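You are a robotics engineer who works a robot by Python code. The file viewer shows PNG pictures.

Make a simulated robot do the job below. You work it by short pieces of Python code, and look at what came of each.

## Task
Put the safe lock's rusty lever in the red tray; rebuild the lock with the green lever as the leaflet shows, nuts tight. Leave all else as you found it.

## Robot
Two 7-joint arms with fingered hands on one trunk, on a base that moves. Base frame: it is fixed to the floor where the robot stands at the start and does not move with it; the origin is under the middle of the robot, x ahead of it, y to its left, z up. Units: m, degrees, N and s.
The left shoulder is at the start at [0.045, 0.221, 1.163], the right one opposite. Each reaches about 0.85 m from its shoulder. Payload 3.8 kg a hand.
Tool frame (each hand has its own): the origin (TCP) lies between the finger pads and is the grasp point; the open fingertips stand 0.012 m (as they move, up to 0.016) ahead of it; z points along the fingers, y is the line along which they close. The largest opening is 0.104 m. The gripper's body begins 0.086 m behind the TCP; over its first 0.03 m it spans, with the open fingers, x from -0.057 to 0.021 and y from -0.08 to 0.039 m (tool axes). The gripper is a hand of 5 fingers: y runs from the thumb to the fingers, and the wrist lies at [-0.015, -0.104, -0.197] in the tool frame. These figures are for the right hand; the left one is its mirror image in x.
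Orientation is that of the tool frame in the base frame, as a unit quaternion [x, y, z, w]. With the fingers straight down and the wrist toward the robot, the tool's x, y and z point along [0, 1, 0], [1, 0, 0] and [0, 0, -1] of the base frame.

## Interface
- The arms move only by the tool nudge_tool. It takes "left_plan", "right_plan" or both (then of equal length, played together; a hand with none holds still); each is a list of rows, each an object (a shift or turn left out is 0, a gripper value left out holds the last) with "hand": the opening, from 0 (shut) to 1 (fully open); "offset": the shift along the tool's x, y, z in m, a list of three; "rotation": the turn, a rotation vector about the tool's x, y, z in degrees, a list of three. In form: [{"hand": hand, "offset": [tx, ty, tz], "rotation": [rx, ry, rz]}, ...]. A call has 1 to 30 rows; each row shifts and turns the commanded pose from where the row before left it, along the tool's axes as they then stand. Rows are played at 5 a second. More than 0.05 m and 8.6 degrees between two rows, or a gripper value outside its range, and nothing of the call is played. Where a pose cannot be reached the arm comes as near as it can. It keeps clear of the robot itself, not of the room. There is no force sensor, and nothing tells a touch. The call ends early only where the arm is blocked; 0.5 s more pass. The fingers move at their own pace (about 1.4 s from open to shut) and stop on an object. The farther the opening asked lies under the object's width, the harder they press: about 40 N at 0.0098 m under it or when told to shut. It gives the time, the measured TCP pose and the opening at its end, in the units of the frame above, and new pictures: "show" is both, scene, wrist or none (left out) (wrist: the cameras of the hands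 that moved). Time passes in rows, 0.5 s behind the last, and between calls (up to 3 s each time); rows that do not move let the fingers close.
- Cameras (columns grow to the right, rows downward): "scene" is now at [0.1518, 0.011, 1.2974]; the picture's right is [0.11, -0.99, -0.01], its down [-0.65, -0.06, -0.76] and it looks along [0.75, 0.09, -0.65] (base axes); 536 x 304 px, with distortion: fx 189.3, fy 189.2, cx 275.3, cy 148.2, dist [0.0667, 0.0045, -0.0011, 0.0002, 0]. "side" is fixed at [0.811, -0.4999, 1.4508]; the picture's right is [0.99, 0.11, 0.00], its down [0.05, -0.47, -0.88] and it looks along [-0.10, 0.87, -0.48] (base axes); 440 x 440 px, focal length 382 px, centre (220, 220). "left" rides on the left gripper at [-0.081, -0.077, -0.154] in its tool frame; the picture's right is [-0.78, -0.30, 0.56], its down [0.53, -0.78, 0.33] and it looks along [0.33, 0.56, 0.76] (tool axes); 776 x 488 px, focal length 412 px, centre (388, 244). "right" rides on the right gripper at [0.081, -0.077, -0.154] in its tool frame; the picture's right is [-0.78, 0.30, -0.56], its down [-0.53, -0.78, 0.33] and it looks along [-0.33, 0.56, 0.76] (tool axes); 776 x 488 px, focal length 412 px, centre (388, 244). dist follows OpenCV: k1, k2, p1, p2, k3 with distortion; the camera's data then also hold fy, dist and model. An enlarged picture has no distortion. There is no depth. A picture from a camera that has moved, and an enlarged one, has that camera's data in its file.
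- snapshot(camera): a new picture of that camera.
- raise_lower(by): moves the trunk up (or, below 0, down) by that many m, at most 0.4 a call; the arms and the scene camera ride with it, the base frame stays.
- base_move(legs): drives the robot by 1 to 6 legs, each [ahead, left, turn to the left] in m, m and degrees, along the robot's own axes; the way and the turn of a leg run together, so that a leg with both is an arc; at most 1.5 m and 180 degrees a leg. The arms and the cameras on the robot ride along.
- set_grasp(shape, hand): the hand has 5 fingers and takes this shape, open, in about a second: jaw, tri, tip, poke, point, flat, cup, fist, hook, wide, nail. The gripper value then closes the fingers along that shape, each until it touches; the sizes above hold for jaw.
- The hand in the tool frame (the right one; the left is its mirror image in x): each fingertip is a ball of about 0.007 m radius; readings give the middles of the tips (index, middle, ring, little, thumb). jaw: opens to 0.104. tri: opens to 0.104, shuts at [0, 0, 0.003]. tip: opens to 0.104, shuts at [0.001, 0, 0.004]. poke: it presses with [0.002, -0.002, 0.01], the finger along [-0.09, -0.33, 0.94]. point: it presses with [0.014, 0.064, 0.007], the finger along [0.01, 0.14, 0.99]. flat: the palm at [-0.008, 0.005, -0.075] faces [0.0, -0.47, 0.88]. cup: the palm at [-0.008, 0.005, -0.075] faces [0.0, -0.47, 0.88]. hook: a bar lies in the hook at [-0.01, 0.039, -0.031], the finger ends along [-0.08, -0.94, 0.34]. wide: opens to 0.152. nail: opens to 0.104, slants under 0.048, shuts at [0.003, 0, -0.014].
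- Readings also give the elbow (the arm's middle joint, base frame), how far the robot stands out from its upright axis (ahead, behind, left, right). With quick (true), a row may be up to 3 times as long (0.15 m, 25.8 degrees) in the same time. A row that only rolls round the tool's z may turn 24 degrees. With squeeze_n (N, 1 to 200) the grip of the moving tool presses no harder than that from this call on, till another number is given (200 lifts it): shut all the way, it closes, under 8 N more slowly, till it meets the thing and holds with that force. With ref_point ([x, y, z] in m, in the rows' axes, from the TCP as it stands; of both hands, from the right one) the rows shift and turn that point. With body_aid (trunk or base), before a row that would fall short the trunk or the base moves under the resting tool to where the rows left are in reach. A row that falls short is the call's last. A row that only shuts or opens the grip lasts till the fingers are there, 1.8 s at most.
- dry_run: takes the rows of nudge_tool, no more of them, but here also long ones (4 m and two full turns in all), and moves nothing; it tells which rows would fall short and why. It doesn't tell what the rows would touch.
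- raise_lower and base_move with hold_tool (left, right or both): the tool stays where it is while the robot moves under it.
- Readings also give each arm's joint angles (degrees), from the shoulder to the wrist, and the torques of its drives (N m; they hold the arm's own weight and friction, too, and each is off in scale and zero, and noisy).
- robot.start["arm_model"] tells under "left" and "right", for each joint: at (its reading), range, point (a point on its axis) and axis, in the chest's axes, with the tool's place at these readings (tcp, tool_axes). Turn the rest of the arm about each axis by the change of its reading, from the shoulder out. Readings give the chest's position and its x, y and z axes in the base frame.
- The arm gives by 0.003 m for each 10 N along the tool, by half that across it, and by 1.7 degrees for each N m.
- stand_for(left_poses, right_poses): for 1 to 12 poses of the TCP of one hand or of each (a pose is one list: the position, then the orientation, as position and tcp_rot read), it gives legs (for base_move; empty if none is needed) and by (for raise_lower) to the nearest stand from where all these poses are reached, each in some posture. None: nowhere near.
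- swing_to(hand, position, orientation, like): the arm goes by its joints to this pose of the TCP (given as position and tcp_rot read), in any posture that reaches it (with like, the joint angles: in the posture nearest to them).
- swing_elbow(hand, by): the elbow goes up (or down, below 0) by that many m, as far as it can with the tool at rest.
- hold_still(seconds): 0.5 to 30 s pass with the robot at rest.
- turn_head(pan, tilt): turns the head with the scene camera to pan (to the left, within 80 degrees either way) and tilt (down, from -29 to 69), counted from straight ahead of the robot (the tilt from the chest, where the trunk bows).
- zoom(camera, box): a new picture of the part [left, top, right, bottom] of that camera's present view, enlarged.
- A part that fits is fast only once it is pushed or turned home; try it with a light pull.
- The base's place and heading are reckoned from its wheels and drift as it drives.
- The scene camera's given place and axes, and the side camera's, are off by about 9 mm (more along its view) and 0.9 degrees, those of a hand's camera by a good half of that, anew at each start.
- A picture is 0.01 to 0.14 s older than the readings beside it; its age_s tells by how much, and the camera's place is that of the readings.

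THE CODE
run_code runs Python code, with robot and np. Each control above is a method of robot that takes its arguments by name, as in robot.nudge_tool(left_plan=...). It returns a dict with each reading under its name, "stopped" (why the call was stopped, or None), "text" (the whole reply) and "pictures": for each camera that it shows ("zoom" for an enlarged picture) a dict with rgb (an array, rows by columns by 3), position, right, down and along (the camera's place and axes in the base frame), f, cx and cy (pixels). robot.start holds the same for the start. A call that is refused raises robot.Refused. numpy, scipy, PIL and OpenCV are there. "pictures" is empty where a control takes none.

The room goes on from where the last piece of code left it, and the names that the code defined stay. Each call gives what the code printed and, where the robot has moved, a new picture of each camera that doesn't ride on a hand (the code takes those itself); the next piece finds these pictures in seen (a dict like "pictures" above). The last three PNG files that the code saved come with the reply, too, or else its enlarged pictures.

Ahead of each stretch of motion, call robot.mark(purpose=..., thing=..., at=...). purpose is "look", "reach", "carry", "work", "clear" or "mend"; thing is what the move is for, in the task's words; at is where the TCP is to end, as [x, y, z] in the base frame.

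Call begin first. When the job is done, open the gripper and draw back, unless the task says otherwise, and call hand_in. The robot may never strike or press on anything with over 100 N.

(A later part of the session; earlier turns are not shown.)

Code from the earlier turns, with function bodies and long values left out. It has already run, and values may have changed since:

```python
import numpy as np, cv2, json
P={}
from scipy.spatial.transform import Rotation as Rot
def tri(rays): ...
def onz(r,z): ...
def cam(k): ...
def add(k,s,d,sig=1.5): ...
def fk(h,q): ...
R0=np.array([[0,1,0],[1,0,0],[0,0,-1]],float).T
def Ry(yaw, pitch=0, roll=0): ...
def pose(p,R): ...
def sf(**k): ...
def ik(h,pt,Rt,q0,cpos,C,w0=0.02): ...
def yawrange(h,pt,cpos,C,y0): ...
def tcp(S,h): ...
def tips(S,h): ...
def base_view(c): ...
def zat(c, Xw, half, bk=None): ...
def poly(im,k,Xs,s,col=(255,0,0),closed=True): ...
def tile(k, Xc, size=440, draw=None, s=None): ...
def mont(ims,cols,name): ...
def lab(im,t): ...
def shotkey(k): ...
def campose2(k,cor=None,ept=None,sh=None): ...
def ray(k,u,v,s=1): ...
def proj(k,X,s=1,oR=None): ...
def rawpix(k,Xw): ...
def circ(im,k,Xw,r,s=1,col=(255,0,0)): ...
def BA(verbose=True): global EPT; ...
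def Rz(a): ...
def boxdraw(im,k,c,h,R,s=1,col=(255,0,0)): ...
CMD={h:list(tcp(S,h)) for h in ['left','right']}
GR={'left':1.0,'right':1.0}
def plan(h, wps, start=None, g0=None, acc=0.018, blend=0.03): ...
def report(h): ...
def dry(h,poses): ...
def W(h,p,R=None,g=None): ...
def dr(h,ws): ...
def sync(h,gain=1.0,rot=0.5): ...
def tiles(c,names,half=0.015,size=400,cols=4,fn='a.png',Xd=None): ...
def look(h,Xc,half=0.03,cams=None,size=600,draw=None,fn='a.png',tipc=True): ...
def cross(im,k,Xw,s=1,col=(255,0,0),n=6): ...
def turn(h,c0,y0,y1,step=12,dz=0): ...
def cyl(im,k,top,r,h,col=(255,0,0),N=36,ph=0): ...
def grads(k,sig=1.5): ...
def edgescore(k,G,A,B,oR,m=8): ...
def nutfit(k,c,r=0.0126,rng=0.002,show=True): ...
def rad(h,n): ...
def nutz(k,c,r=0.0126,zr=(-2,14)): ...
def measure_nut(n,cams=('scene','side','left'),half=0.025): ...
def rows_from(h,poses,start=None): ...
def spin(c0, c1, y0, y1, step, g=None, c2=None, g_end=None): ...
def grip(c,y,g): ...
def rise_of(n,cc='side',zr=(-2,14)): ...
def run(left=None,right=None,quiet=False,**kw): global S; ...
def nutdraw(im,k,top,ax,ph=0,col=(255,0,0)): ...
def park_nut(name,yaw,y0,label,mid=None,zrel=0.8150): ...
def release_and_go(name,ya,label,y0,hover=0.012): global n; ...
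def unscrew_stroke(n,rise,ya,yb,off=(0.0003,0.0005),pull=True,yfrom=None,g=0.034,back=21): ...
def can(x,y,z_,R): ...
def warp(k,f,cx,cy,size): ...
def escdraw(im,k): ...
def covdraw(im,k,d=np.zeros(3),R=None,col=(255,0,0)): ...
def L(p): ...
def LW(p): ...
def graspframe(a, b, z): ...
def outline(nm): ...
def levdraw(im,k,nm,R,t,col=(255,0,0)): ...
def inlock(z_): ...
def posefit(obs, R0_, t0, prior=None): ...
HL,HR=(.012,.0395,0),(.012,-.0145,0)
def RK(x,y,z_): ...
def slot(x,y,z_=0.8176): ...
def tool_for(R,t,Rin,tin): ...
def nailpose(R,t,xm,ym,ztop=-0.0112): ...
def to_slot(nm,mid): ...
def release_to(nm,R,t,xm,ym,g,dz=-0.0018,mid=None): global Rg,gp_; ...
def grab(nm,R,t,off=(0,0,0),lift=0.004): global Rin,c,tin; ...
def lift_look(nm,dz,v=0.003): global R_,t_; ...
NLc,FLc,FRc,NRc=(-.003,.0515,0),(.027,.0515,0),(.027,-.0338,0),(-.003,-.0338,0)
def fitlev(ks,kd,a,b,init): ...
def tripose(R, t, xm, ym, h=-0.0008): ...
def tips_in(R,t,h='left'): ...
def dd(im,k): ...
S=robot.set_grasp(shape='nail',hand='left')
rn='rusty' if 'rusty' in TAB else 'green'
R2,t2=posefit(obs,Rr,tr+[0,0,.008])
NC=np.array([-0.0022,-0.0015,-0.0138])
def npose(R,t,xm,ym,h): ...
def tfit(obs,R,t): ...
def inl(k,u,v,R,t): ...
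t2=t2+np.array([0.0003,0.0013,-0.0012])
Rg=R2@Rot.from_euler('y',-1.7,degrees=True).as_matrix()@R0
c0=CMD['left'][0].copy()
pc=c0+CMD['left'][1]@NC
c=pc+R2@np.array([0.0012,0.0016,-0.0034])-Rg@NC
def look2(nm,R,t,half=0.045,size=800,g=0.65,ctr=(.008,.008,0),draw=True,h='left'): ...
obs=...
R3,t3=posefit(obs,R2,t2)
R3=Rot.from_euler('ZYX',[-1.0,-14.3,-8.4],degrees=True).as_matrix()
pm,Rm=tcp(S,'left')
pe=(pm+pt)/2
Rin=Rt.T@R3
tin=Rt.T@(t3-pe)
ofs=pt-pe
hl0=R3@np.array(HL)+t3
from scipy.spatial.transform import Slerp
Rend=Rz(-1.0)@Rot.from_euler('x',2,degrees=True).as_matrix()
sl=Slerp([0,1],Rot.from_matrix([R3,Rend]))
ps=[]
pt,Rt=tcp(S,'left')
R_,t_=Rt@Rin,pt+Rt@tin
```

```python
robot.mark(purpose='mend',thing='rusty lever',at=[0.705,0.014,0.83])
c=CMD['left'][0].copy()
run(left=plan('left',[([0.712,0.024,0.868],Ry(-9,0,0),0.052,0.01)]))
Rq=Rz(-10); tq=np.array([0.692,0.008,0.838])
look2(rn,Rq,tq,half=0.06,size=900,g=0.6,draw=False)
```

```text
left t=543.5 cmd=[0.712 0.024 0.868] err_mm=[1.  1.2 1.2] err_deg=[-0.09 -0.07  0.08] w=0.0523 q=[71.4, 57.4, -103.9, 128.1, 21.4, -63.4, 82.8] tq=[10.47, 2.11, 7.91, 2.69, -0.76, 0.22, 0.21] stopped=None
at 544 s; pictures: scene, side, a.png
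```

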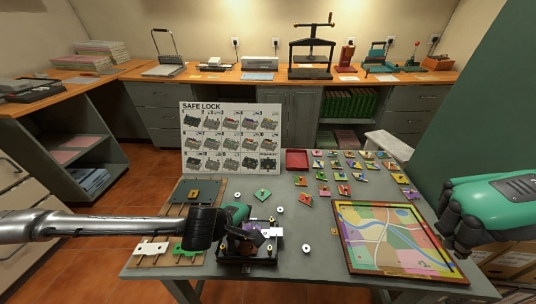

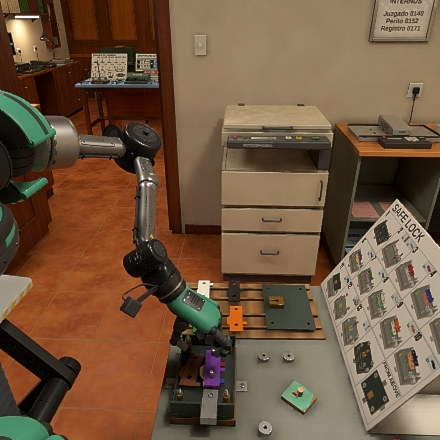

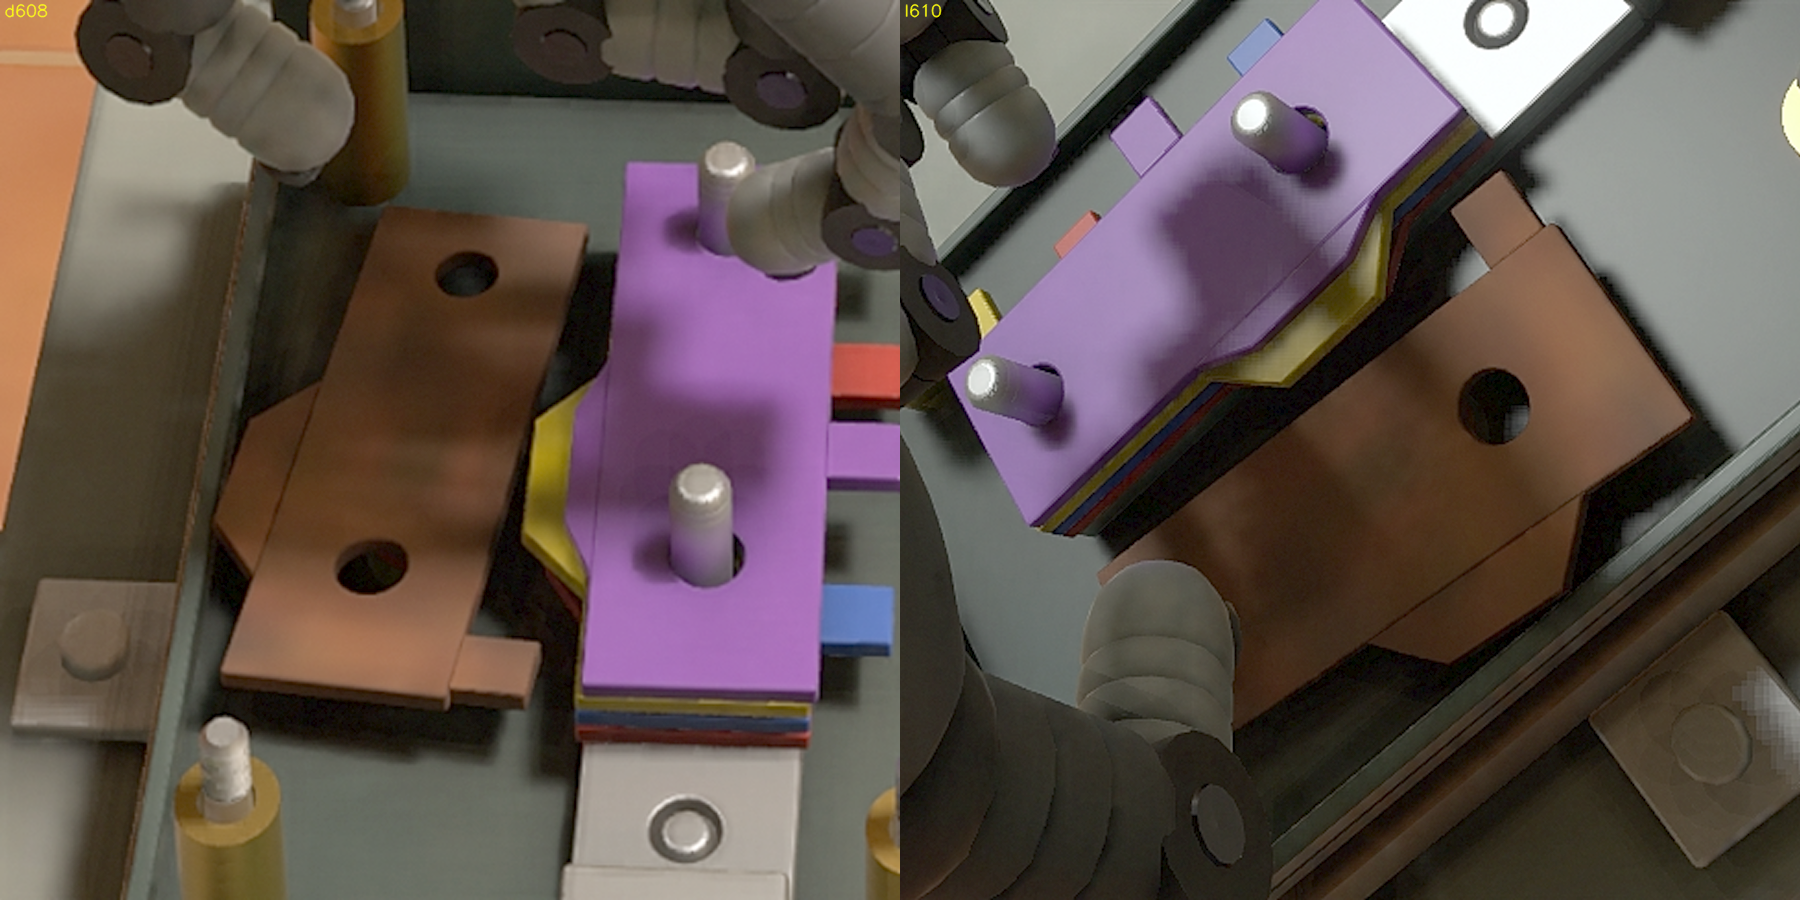

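```python
obs=[(NLc,'d608',386,209),(FLc,'d608',586,224),(FRc,'d608',446,696),(NRc,'d608',221,672),(HL,'d608',467,272),(HR,'d608',373,564),((-.0105,.008,0),'d608',250,418),((-.0105,-.011,0),'d608',214,522),((.037,-.024,0),'d608',538,641),((.037,-.033,0),'d608',522,698),
(FRc,'l610',650,224),(NRc,'l610',790,418),(HR,'l610',594,406),((-.0105,-.011,0),'l610',663,592),((-.0105,.008,0),'l610',550,662),((-.003,.017,0),'l610',473,643),((-.003,-.020,0),'l610',683,494),((.037,-.024,0),'l610',551,209),((.037,-.033,0),'l610',602,172),(FLc,'l610',197,574)]
R4,t4=posefit(obs,Rq,tq); print(t4, Rot.from_matrix(R4).as_euler('ZYX',degrees=True))
for p_ in outline(rn): print(np.round(p_*1000,1),np.round(L(R4@np.array([*p_,0])+t4)*1000,1))
# check with the pins and purple
for nm,a,b in (('pinR top',(702,483),(352,113)),('pinL top',(731,158),(82,378)),('purple NR',(583,687),(560,103)),('purple NL',(627,163),(133,523)),('yellow belly',(523,540),(484,292)),('yellow belly2',(535,421),(384,386))):
    x,e=tri([ray('d608',*a),ray('l610',*b)]); print(nm,np.round(L(x)*1000,1),np.round(np.array(e)*1000,1))
```

```text
res [-0. -7.  6.  1.  2. -5.  1. -9.  2.  1. -1. -0.  3.  1.  0.  2.  4.  1.  4. -2. -0.  2. -0.  6.  1.  3.  9. -9.  1.  1. -5.  1. 13. -6.  1.  4.  2.
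 -0.  2.  1.]
[0.6828 0.0109 0.835 ] [-3.6252 -2.0738 -5.4721]
[-3.  51.5] [-37.9  56.  830. ]
[-3. 17.] [-42.4  22.  833.3]
[-10.5   8. ] [-51.   14.1 833.9]
[-10.5 -11. ] [-53.5  -4.7 835.7]
[ -3. -20.] [-47.3 -14.5 836.8]
[ -3.  -33.8] [-49.1 -28.2 838.1]
[ 27.  -33.8] [-19.4 -32.  839.2]
[ 27. -33.] [-19.3 -31.2 839.1]
[ 37. -33.] [ -9.4 -32.5 839.5]
[ 37. -24.] [ -8.2 -23.6 838.6]
[ 27. -24.] [-18.1 -22.3 838.3]
[27.  51.5] [ -8.1  52.1 831.1]
pinR top [ 12.4 -14.7 858.8] [0.1 0.1]
pinL top [ 12.7  39.4 858.8] [0. 0.]
purple NR [ -1.3 -35.2 845.7] [0.5 0.5]
purple NL [ -2.6  49.7 846.1] [0. 0.]
yellow belly [-11.6 -10.3 841.7] [0.2 0.2]
yellow belly2 [-11.8   8.5 842. ] [0.1 0.1]
at 544 s; pictures: none, as the robot has not moved
```

```python
def aty(r,ylock):
    o,d=r; a=L(o); b=L(o+d); f=(ylock-a[1])/(b[1]-a[1]); return a+f*(b-a)
print('post base',np.round(aty(ray('d608',360,204),0.064-0.0066)*1000,1), 'post width mm',(403-311)/P['d608']['f']*np.linalg.norm(P['d608']['position']-LW([-.042,.064,.855]))*1000)
for zf in (0.825,0.827): print('wall foot',np.round(L(onz(ray('d608',450,97),zf))*1000,1))
# boss in picture d584: top ring centre (136,615), half width 71, bottom edge v=703
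print('boss top',np.round(aty(ray('d584',136,615),-0.0003)*1000,1),'r',71/P['d584']['f']*np.linalg.norm(P['d584']['position']-LW([-.027,0,.83]))*1000,'boss foot',np.round(aty(ray('d584',140,703),-0.0083)*1000,1))
print('near wall top inner', [np.round(L(onz(ray('d608',*uv),z_))*1000,1) for uv in [(200,560)] for z_ in (0.83,0.834,0.838)])
Rg=Ry(-92,0,0)
dr('left',[(np.array([0.70,0.018,0.90]),Ry(-50,0,0),None),(np.array([0.696,0.017,0.90]),Rg,None),(np.array([0.696,0.017,0.836]),Rg,None),(np.array([0.696,0.017,0.91]),Rg,None),(np.array([0.88,-0.08,0.91]),Ry(0,0,0),None)])
k=zat('scene',LW([-.04,0,.83]),0.07); im=tile(k,None,900); mont([lab((255*(im/255.)**0.6).astype(np.uint8),k)],1,'a.png')
```

```text
post base [-41.8  57.4 828. ] post width mm 13.640487870632857
wall foot [-31.5  80.8 825. ]
wall foot [-31.2  78.9 827. ]
boss top [-26.1  -0.3 832.2] r 8.657494730261984 boss foot [-24.9  -8.3 827.6]
near wall top inner [array([-55.6,  -5.8, 830. ]), array([-54.9,  -9.1, 834. ]), array([-54.2, -12.4, 838. ])]
   every row is in reach
at 546 s; pictures: scene, side, a.png
```

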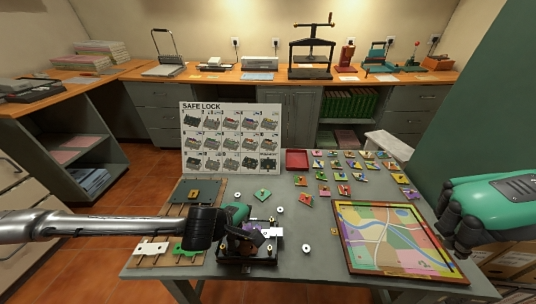

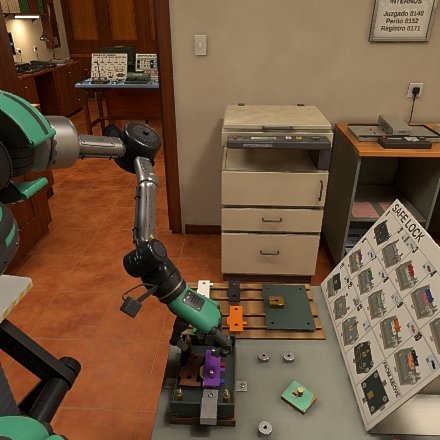

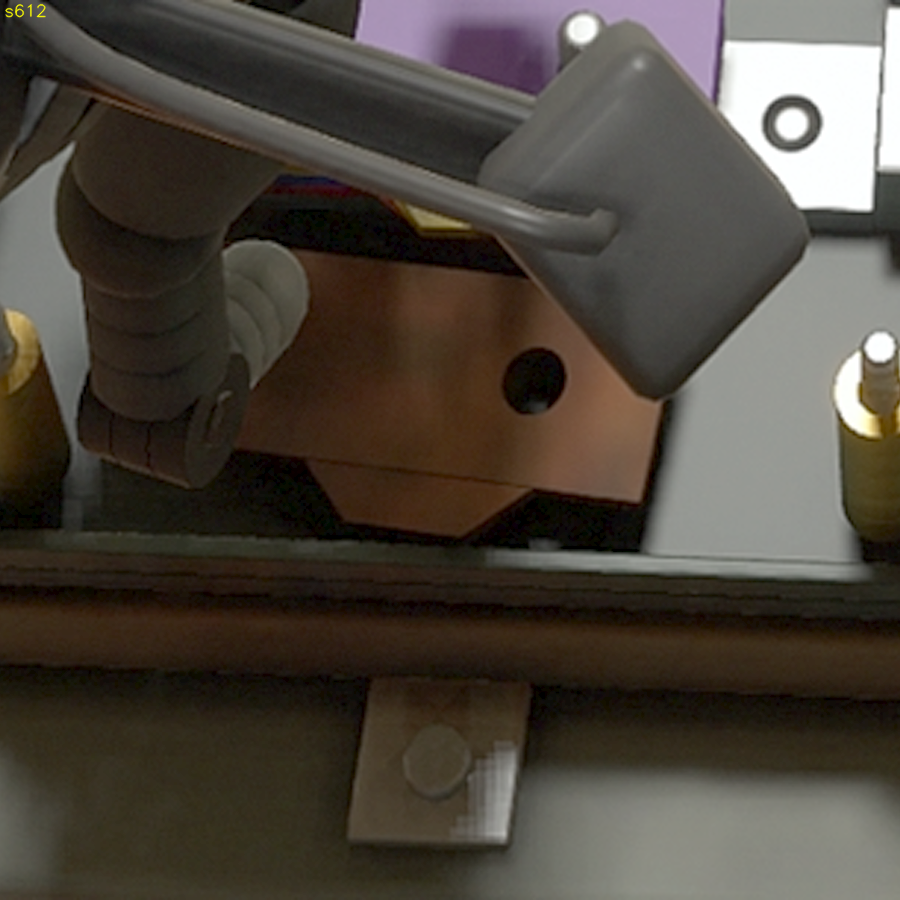

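```python
Rg=Ry(-91.7,0,0)
gp_=LW([-0.029,0.010,0.8385]); print(gp_)
robot.mark(purpose='mend',thing='rusty lever',at=gp_.tolist())
c=CMD['left'][0].copy()
run(left=plan('left',[([0.704,0.02,0.885],Ry(-35,0,0),0.07,0.03),(gp_+[0,0,0.055],Rg,0.096,0.045)],blend=0.01))
S=robot.set_grasp(shape='tri',hand='left'); GR['left']=1.0
run(left=plan('left',[(gp_+[0,0,0.042],Rg,0.096,0.01),(gp_+[0,0,0.026],Rg,0.096,0.008)]))
print(np.round([L(x)*1000 for x in tips(S,'left')],1)); print(S['left_fingertips'])
ims=look('left',LW([-.029,.008,.84]),0.085,cams=['scene','side','left'],size=660,fn=None,draw=lambda im,k:levdraw(im,k,rn,R4,t4))
mont([(255*(np.asarray(i)/255.)**0.65).astype(np.uint8) for i in ims],3,'a.png')
```

```text
[0.6951 0.0169 0.8385]
left t=549.1 cmd=[0.6951 0.0169 0.8935] err_mm=[ 0.9 -0.4  1.5] err_deg=[-0.   -0.23  0.1 ] w=0.0954 q=[89.9, 58.5, -113.3, 112.4, 110.1, -39.5, -54.7] tq=[12.11, 0.56, 8.89, 0.44, 0.48, 0.35, 0.15] stopped=None
left t=551.3 cmd=[0.6951 0.0169 0.8645] err_mm=[1.  0.7 0.2] err_deg=[-0.   -0.23  0.44] w=0.0944 q=[87.2, 56.4, -115.2, 109.4, 110.5, -36.3, -57.5] tq=[12.46, 1.52, 8.29, 1.21, 0.32, 0.48, 0.22] stopped=None
[[-41.5 -43.6 860. ]
 [-25.3 -44.8 860.5]
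 [ -3.3  16.  919.1]
 [  9.5  14.8 926.3]
 [-23.4  67.4 862. ]]
[[-0.0087, 0.0552, 0.0047], [0.0075, 0.055, 0.0042], [0.0243, -0.0075, -0.0543], [0.0372, -0.0075, -0.0615], [-0.0004, -0.057, 0.0027]]
at 552 s; pictures: scene, side, a.png
```

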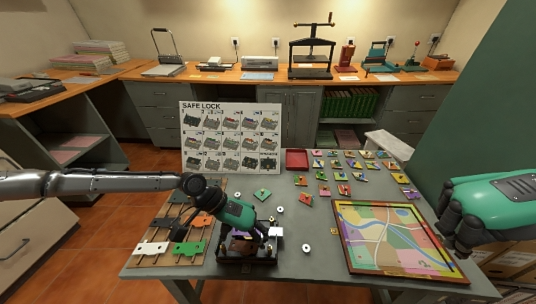

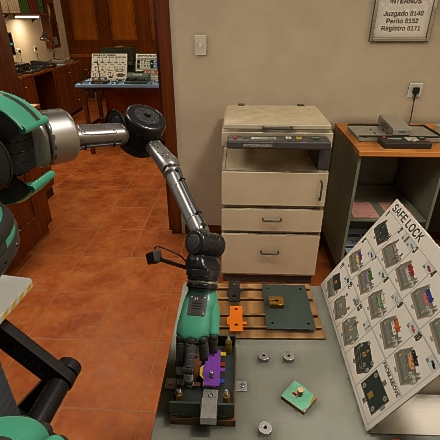

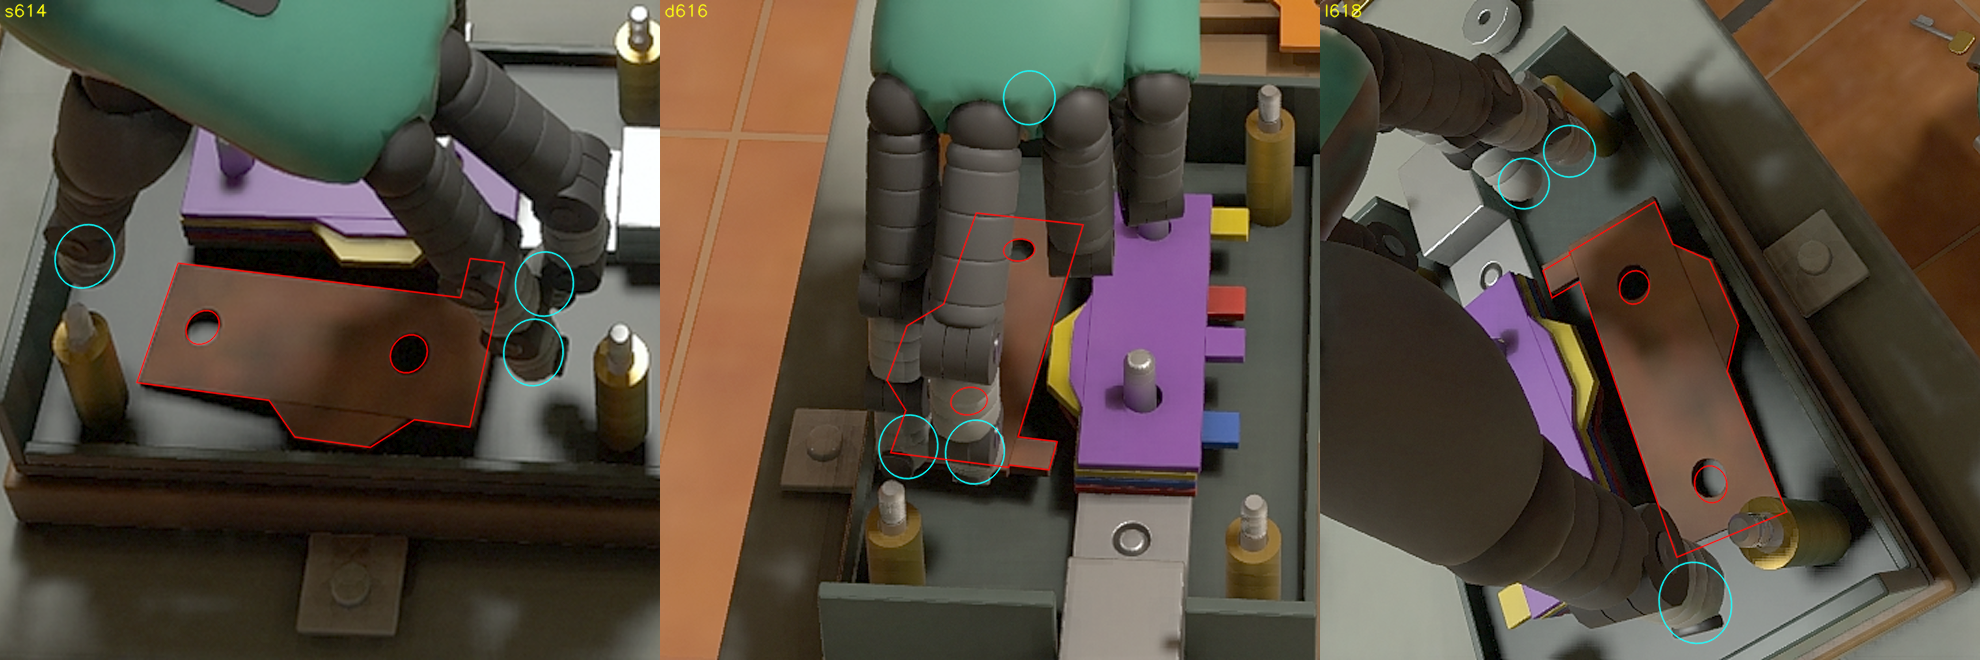

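```python
Rg=Ry(-91.7,0.8,0)
c1=LW([-0.0298,0.0090,0.8382])
ax=Rg[:,1].copy(); ax[2]=0
run(left=plan('left',[(c1,Rg,None,0.007)]))
print(np.round([L(x)*1000 for x in tips(S,'left')[[0,1,4]]],1))
ims=look('left',LW([-.029,.008,.835]),0.075,cams=['scene','left'],size=900,fn=None,draw=lambda im,k:levdraw(im,k,rn,R4,t4))
mont([(255*(np.asarray(i)/255.)**0.65).astype(np.uint8) for i in ims],2,'a.png')
```

```text
left t=555.0 cmd=[0.6944 0.0159 0.8382] err_mm=[-0.6  0.4  1.6] err_deg=[-0.23 -0.12 -0.02] w=0.0944 q=[82.5, 55.1, -114.2, 106.2, 111.8, -34.3, -62.0] tq=[13.1, 1.73, 8.44, 1.55, 0.38, 0.42, 0.19] stopped=None
[[-44.3 -44.7 836.1]
 [-28.2 -46.1 836.6]
 [-25.3  66.2 836.1]]
at 555 s; pictures: scene, side, a.png
```

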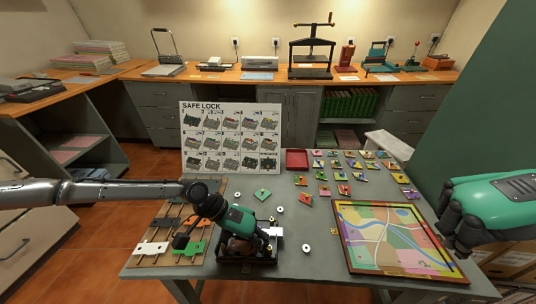

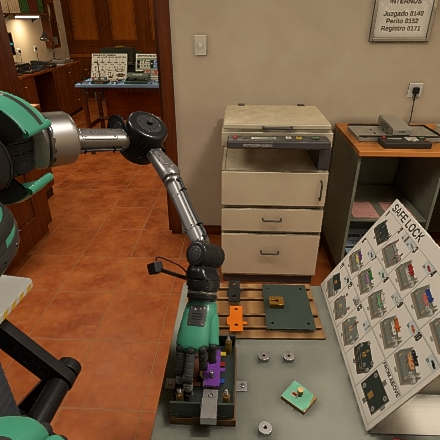

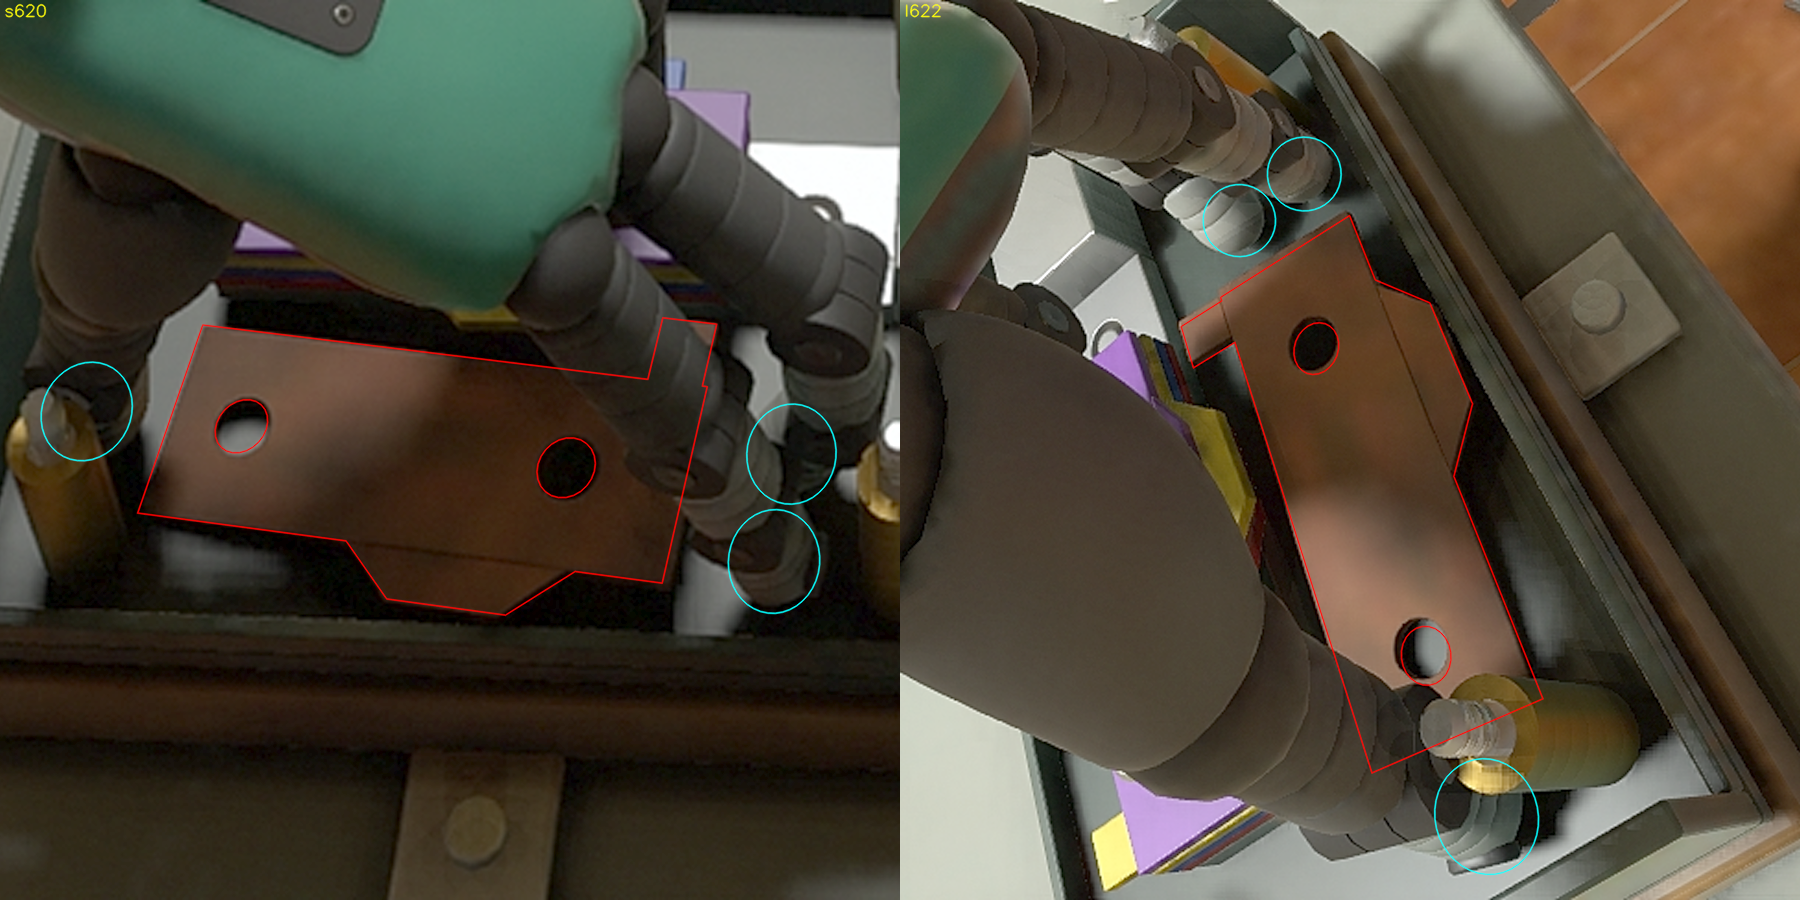

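```python
c2=LW([-0.0285,0.0020,0.8372]); c3=LW([-0.0285,0.0052,0.8372])
cm=(c1+c2)/2; cm[2]=0.8372
run(left=[W('left',cm,Rg,0.089),W('left',c2,Rg,0.084),W('left',c2,Rg,0.084),W('left',c2,Rg,0.084),W('left',c3,Rg,0.091),W('left',c3,Rg,0.091)])
print(np.round([L(x)*1000 for x in tips(S,'left')[[0,1,4]]],1))
ims=look('left',LW([-.029,.005,.835]),0.07,cams=['scene','left'],size=900,fn=None,draw=lambda im,k:levdraw(im,k,rn,R4,t4),tipc=False)
mont([(255*(np.asarray(i)/255.)**0.65).astype(np.uint8) for i in ims],2,'a.png')
```

```text
left t=558.9 cmd=[0.6959 0.0122 0.8372] err_mm=[ 0.6 -0.5  1.1] err_deg=[-0.23 -0.12 -0.02] w=0.0919 q=[82.1, 54.3, -113.8, 105.6, 111.6, -34.2, -61.7] tq=[12.3, 1.63, 8.52, 1.35, 0.43, 0.39, 0.18] stopped=None
[[-41.3 -45.9 835.4]
 [-23.4 -47.7 835.9]
 [-22.8  58.7 834.8]]
at 559 s; pictures: scene, side, a.png
```

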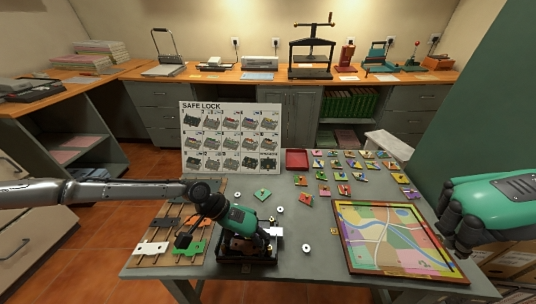

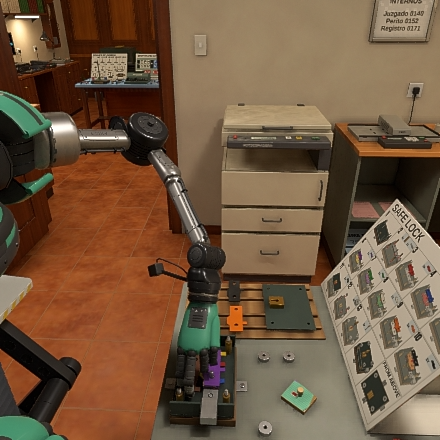

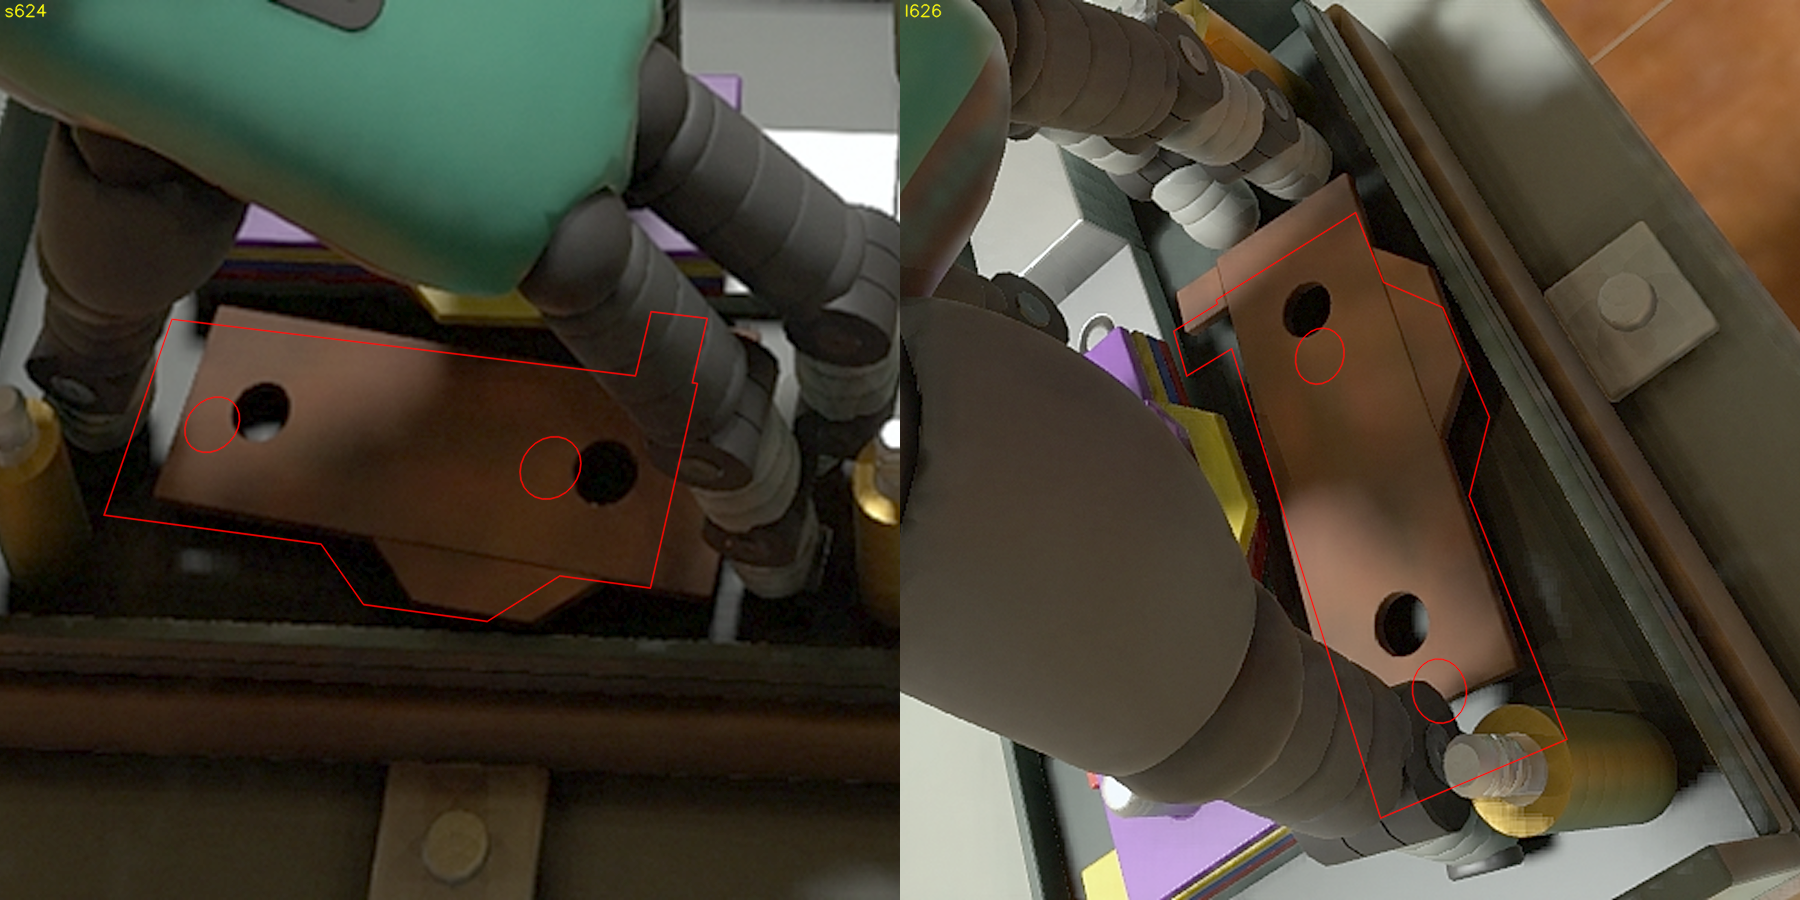

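```python
obs=[(FLc,'s624',218,306),(NLc,'s624',155,495),(NRc,'s624',713,595),(HL,'s624',261,411),(HR,'s624',605,472),((-.003,.017,0),'s624',371,536),((-.0105,.008,0),'s624',413,600),((-.0105,-.011,0),'s624',540,623),
(NRc,'l626',445,174),(FRc,'l626',317,258),(HR,'l626',406,309),(HL,'l626',501,623),(NLc,'l626',615,665),((-.0105,-.011,0),'l626',529,267),((-.003,-.020,0),'l626',475,248),((.037,-.033,0),'l626',278,289)]
R5,t5=posefit(obs,R4,t4); print(t5, Rot.from_matrix(R5).as_euler('ZYX',degrees=True))
for p_ in (NLc,FLc,NRc,FRc): print(np.round(L(R5@np.array(p_)+t5)*1000,1))
tips_in(R5,t5)
```

```text
res [ 2. -2. -4.  2. -4.  8.  0.  1.  2.  5.  3.  3.  4.  2.  3.  4.  1.  2. -2.  5. -1.  2. -4.  6.  1.  9. -8. -6. -7. -8. -3.  5.]
[0.6824 0.0023 0.8369] [-4.1174  0.0892  0.6454]
[-38.5  47.7 837.5]
[ -8.8  43.6 837.4]
[-50.2 -36.8 836.5]
[-20.5 -40.9 836.5]
tips in lever frame [[7.1, -41.6, -1.0], [25.1, -41.0, -0.6], [11.1, 64.5, -2.8]]
at 559 s; pictures: none, as the robot has not moved
```

```python
Rg=Ry(-93.2,0.3,0)
c4=LW([-0.030,0.0046,0.8366])
run(left=[W('left',c4,Rg,None),W('left',c4,Rg,None),W('left',c4,Rg,0.0)],squeeze_n=8)
tips_in(R5,t5)
pt,Rt=tcp(S,'left'); Rin=Rt.T@R5; tin=Rt.T@(t5+R5@np.array([0,.0015,-.001])-pt)
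run(left=plan('left',[(c4+[0,0,.008],None,None,0.004)]))
pt,Rt=tcp(S,'left'); R_,t_=Rt@Rin,pt+Rt@tin; tips_in(R_,t_)
ims=look('left',LW([-.029,.005,.84]),0.07,cams=['scene','left'],size=900,fn=None,draw=lambda im,k:levdraw(im,k,rn,R_,t_),tipc=False)
mont([(255*(np.asarray(i)/255.)**0.65).astype(np.uint8) for i in ims],2,'a.png')
```

```text
left t=562.5 cmd=[0.6945 0.0115 0.8366] err_mm=[0.2 1.  1.4] err_deg=[-0.16 -0.12  0.45] w=0.0823 q=[82.2, 53.8, -113.8, 105.5, 111.4, -34.9, -61.9] tq=[12.65, 1.55, 8.26, 1.22, 0.35, 0.32, 0.23] stopped=None
tips in lever frame [[3.6, -38.1, -1.7], [22.1, -37.9, -1.9], [10.6, 59.1, -2.9]]
left t=563.4 cmd=[0.6945 0.0115 0.8446] err_mm=[ 1.  -0.1  0.4] err_deg=[-0.16 -0.12  0.45] w=0.0822 q=[83.1, 54.4, -113.6, 106.4, 111.1, -35.6, -60.9] tq=[12.66, 1.18, 8.83, 1.12, 0.5, 0.37, 0.15] stopped=None
tips in lever frame [[4.5, -38.0, -0.9], [22.1, -39.4, -0.9], [10.6, 57.6, -1.9]]
at 564 s; pictures: scene, side, a.png
```

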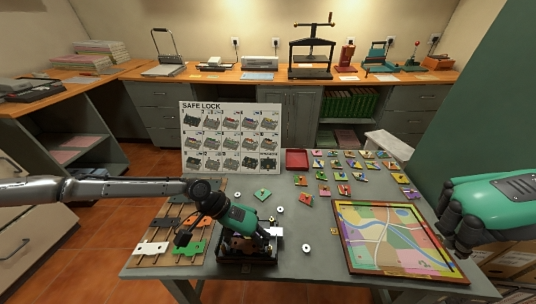

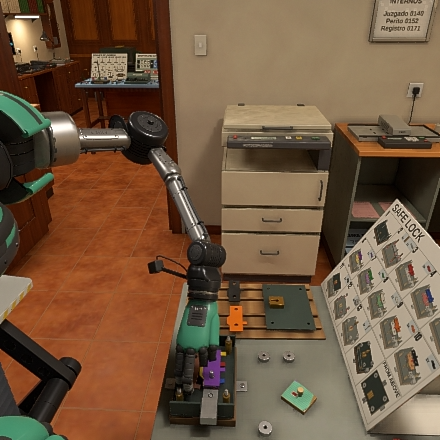

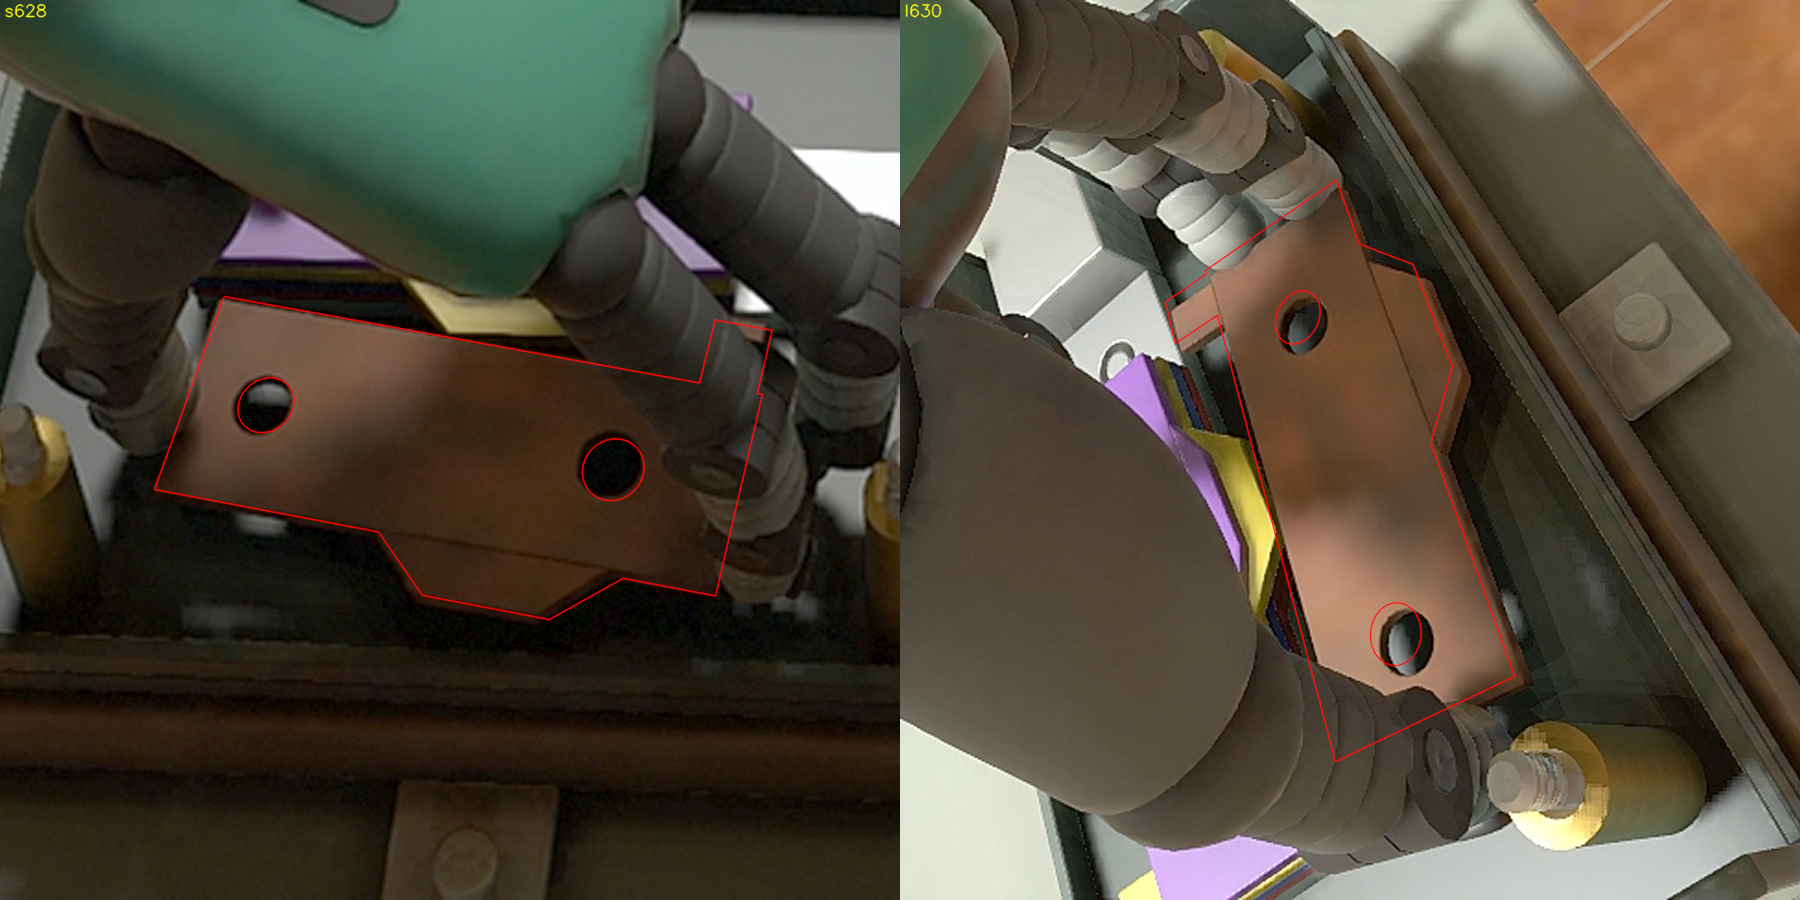

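```python
robot.mark(purpose='carry',thing='rusty lever',at=[1.119,-0.138,0.816])
c=CMD['left'][0].copy()
run(left=plan('left',[([c[0],c[1],0.897],None,None,0.014),([0.80,-0.04,0.905],Ry(-45,0,0),None,0.035),([0.90,-0.10,0.895],Ry(0,0,0),None,0.035)],blend=0.015))
assert S['left_gripper_width']>0.079
S=robot.raise_lower(by=-0.2,hold_tool='left'); print(S['text'])
```

```text
left t=568.3 cmd=[ 0.9   -0.1    0.895] err_mm=[ 0.6 -0.2  0.9] err_deg=[ 0.08 -0.08 -0.  ] w=0.0365 q=[86.4, 17.1, -106.9, 79.6, 47.7, -58.9, 81.6] tq=[17.21, 0.82, 8.77, -0.59, -0.81, 0.2, 0.21] stopped=None
Traceback (most recent call last):
  File "code138", line 4, in <module>
    assert S['left_gripper_width']>0.079
           ^^^^^^^^^^^^^^^^^^^^^^^^^^^^^
AssertionError
at 568 s; pictures: scene, side
```

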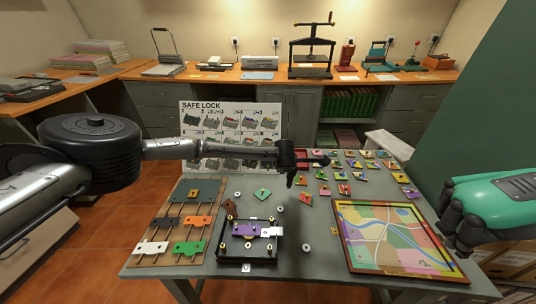

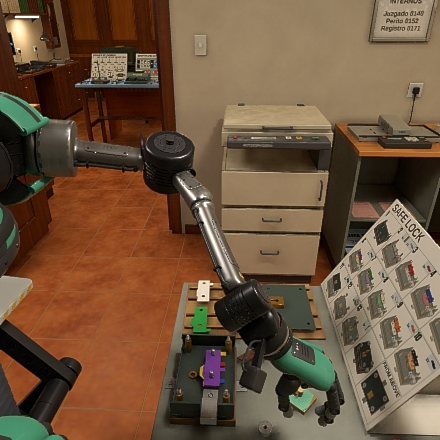

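```python
k=zat('scene',np.array([0.80,0.07,0.82]),0.09); im=lab(tile(k,None,900),k)
k2=zat('side',np.array([0.80,0.07,0.82]),0.11); im2=lab(tile(k2,None,900),k2)
mont([im,im2],2,'a.png')
```

```text
at 571 s; pictures: a.png
```

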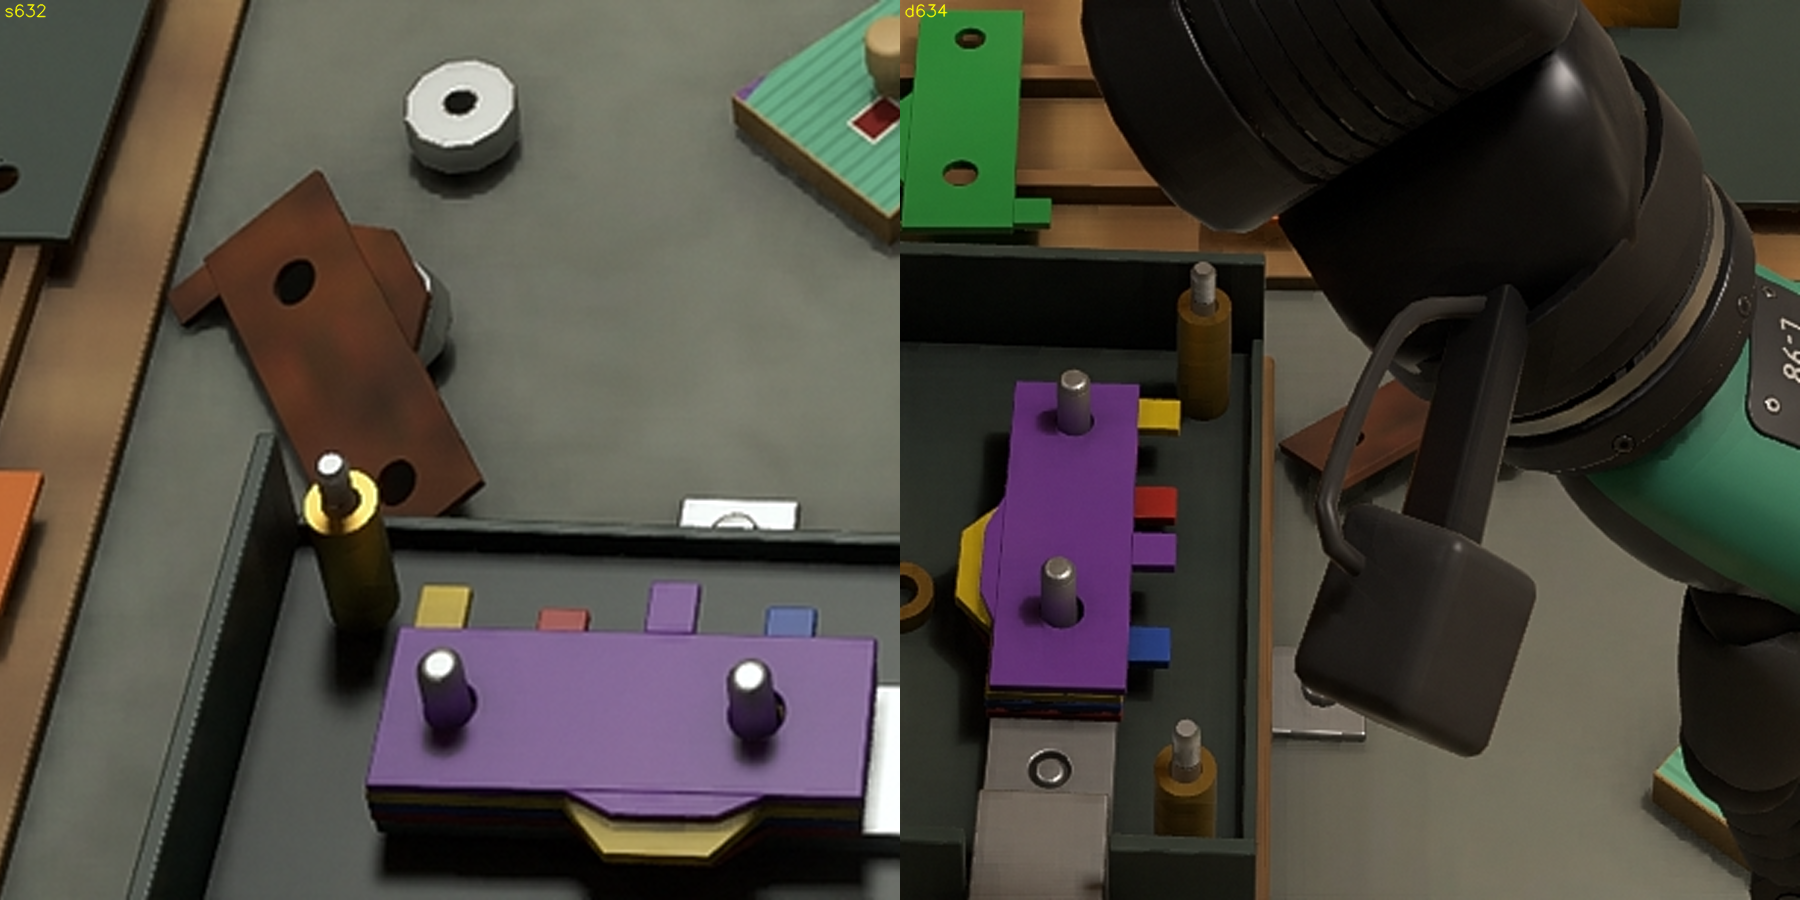

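```python
print(P['l557'].keys())
def warp_tool(k,size=700,f=1500):
    n=int(k[1:]); b=P['l%d'%(n-1)]; p=P[k]
    Rb=np.array([b['right'],b['down'],b['along']]).T; Rk=np.array([p['right'],p['down'],p['along']]).T
    Rv=Rb@Rot.from_euler('yx',[-6.5,3],degrees=True).as_matrix()
    Kk=np.array([[p['f'],0,p['cx']-.5],[0,p['f'],p['cy']-.5],[0,0,1]]); Kv=np.array([[f,0,size/2],[0,f,size/2],[0,0,1]])
    H=Kk@Rk.T@Rv@np.linalg.inv(Kv)
    return cv2.warpPerspective(np.asarray(p['rgb']).astype(np.uint8),H,(size,size),flags=cv2.INTER_CUBIC|cv2.WARP_INVERSE_MAP)
ks=[k for k in P if k[0]=='l' and k[1:].isdigit() and 425<=int(k[1:])<=562 and P[k]['rgb'].shape[0]==P[k]['rgb'].shape[1]]
print([(k,P[k].get('t',P[k].get('time'))) for k in ks])
```

```text
dict_keys(['position', 'right', 'down', 'along', 'f', 'cx', 'cy', 'age_s', 'rgb', '_R'])
[('l427', None), ('l432', None), ('l433', None), ('l437', None), ('l441', None), ('l449', None), ('l457', None), ('l461', None), ('l465', None), ('l473', None), ('l477', None), ('l481', None), ('l485', None), ('l489', None), ('l493', None), ('l497', None), ('l501', None), ('l513', None), ('l517', None), ('l521', None), ('l525', None), ('l529', None), ('l533', None), ('l537', None), ('l541', None), ('l545', None), ('l549', None), ('l553', None), ('l557', None), ('l561', None)]
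at 571 s; pictures: none, as the robot has not moved
```

```python
def g_(im,g=0.6): return (255*(im/255.)**g).astype(np.uint8)
rows=[['l457','l461','l465'],['l489','l493','l497'],['l553','l557','l561']]
ims=[]
for r in rows:
    for k in r:
        im=g_(warp_tool(k,660,1400))
        for x in range(0,660,60): cv2.line(im,(x,0),(x,659),(0,255,255),1) if x%120==0 else None; cv2.line(im,(0,x),(659,x),(0,255,255),1) if x%120==0 else None
        ims.append(lab(im,k))
mont(ims,3,'a.png')
```

```text
at 571 s; pictures: a.png
```

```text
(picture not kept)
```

```python
obs=[(NRc,'s632',318,171),(FRc,'s632',205,259),(HR,'s632',294,281),(HL,'s632',395,483),(NLc,'s632',484,482),((-.0105,-.011,0),'s632',397,229),((-.0105,.008,0),'s632',428,288),((-.003,-.020,0),'s632',349,224),((-.003,.017,0),'s632',415,350),((.037,-.033,0),'s632',169,290),((.037,-.024,0),'s632',182,321),((.027,-.024,0),'s632',220,295),
(FLc,'d634',380,444),(HL,'d634',452,436)]
R6,t6=posefit(obs,Rz(120),np.array([0.83,0.085,0.81])); print(t6, Rot.from_matrix(R6).as_euler('ZYX',degrees=True))
for nm,p_ in (('NL',NLc),('FL',FLc),('NR',NRc),('FR',FRc),('tab',(.037,-.033,0)),('belly',(-.0105,0,0)),('far mid',(.027,.005,0))): print(nm,np.round((R6@np.array(p_)+t6)*1000,1))
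ims=[]
for k in ('s632','d634'):
    im=g_(np.asarray(P[k]['rgb']).astype(np.uint8).copy(),0.7); levdraw(im,k,rn,R6,t6); ims.append(im)
mont(ims,2,'a.png')
print('nut2',np.round(onz(ray('s632',461,100),0.8138),4),'rack edge',[np.round(onz(ray('s632',*uv),0.8056),4) for uv in [(243,0),(165,290),(60,640)]])
```

```text
res [ 5.  0. -0.  0.  3.  1.  1. -1. -1. -1. -4. -2.  0.  6. -2. -6. -0. -1. -3.  2. -1.  2.  1. -2. -0. -3. -2.  6.]
[0.8372 0.0965 0.8161] [126.6264  21.8133  -2.6302]
NL [798.1  62.9 815. ]
FL [781.4  85.2 803.9]
NR [865.6 114.9 818.7]
FR [849.  137.2 807.5]
tab [842.8 144.2 803.8]
belly [843.   88.7 820. ]
far mid [818.2 113.6 805.9]
nut2 [0.8914 0.0921 0.8138] rack edge [array([0.9213, 0.1525, 0.8056]), array([0.8418, 0.1439, 0.8056]), array([0.7619, 0.1373, 0.8056])]
at 571 s; pictures: a.png
```

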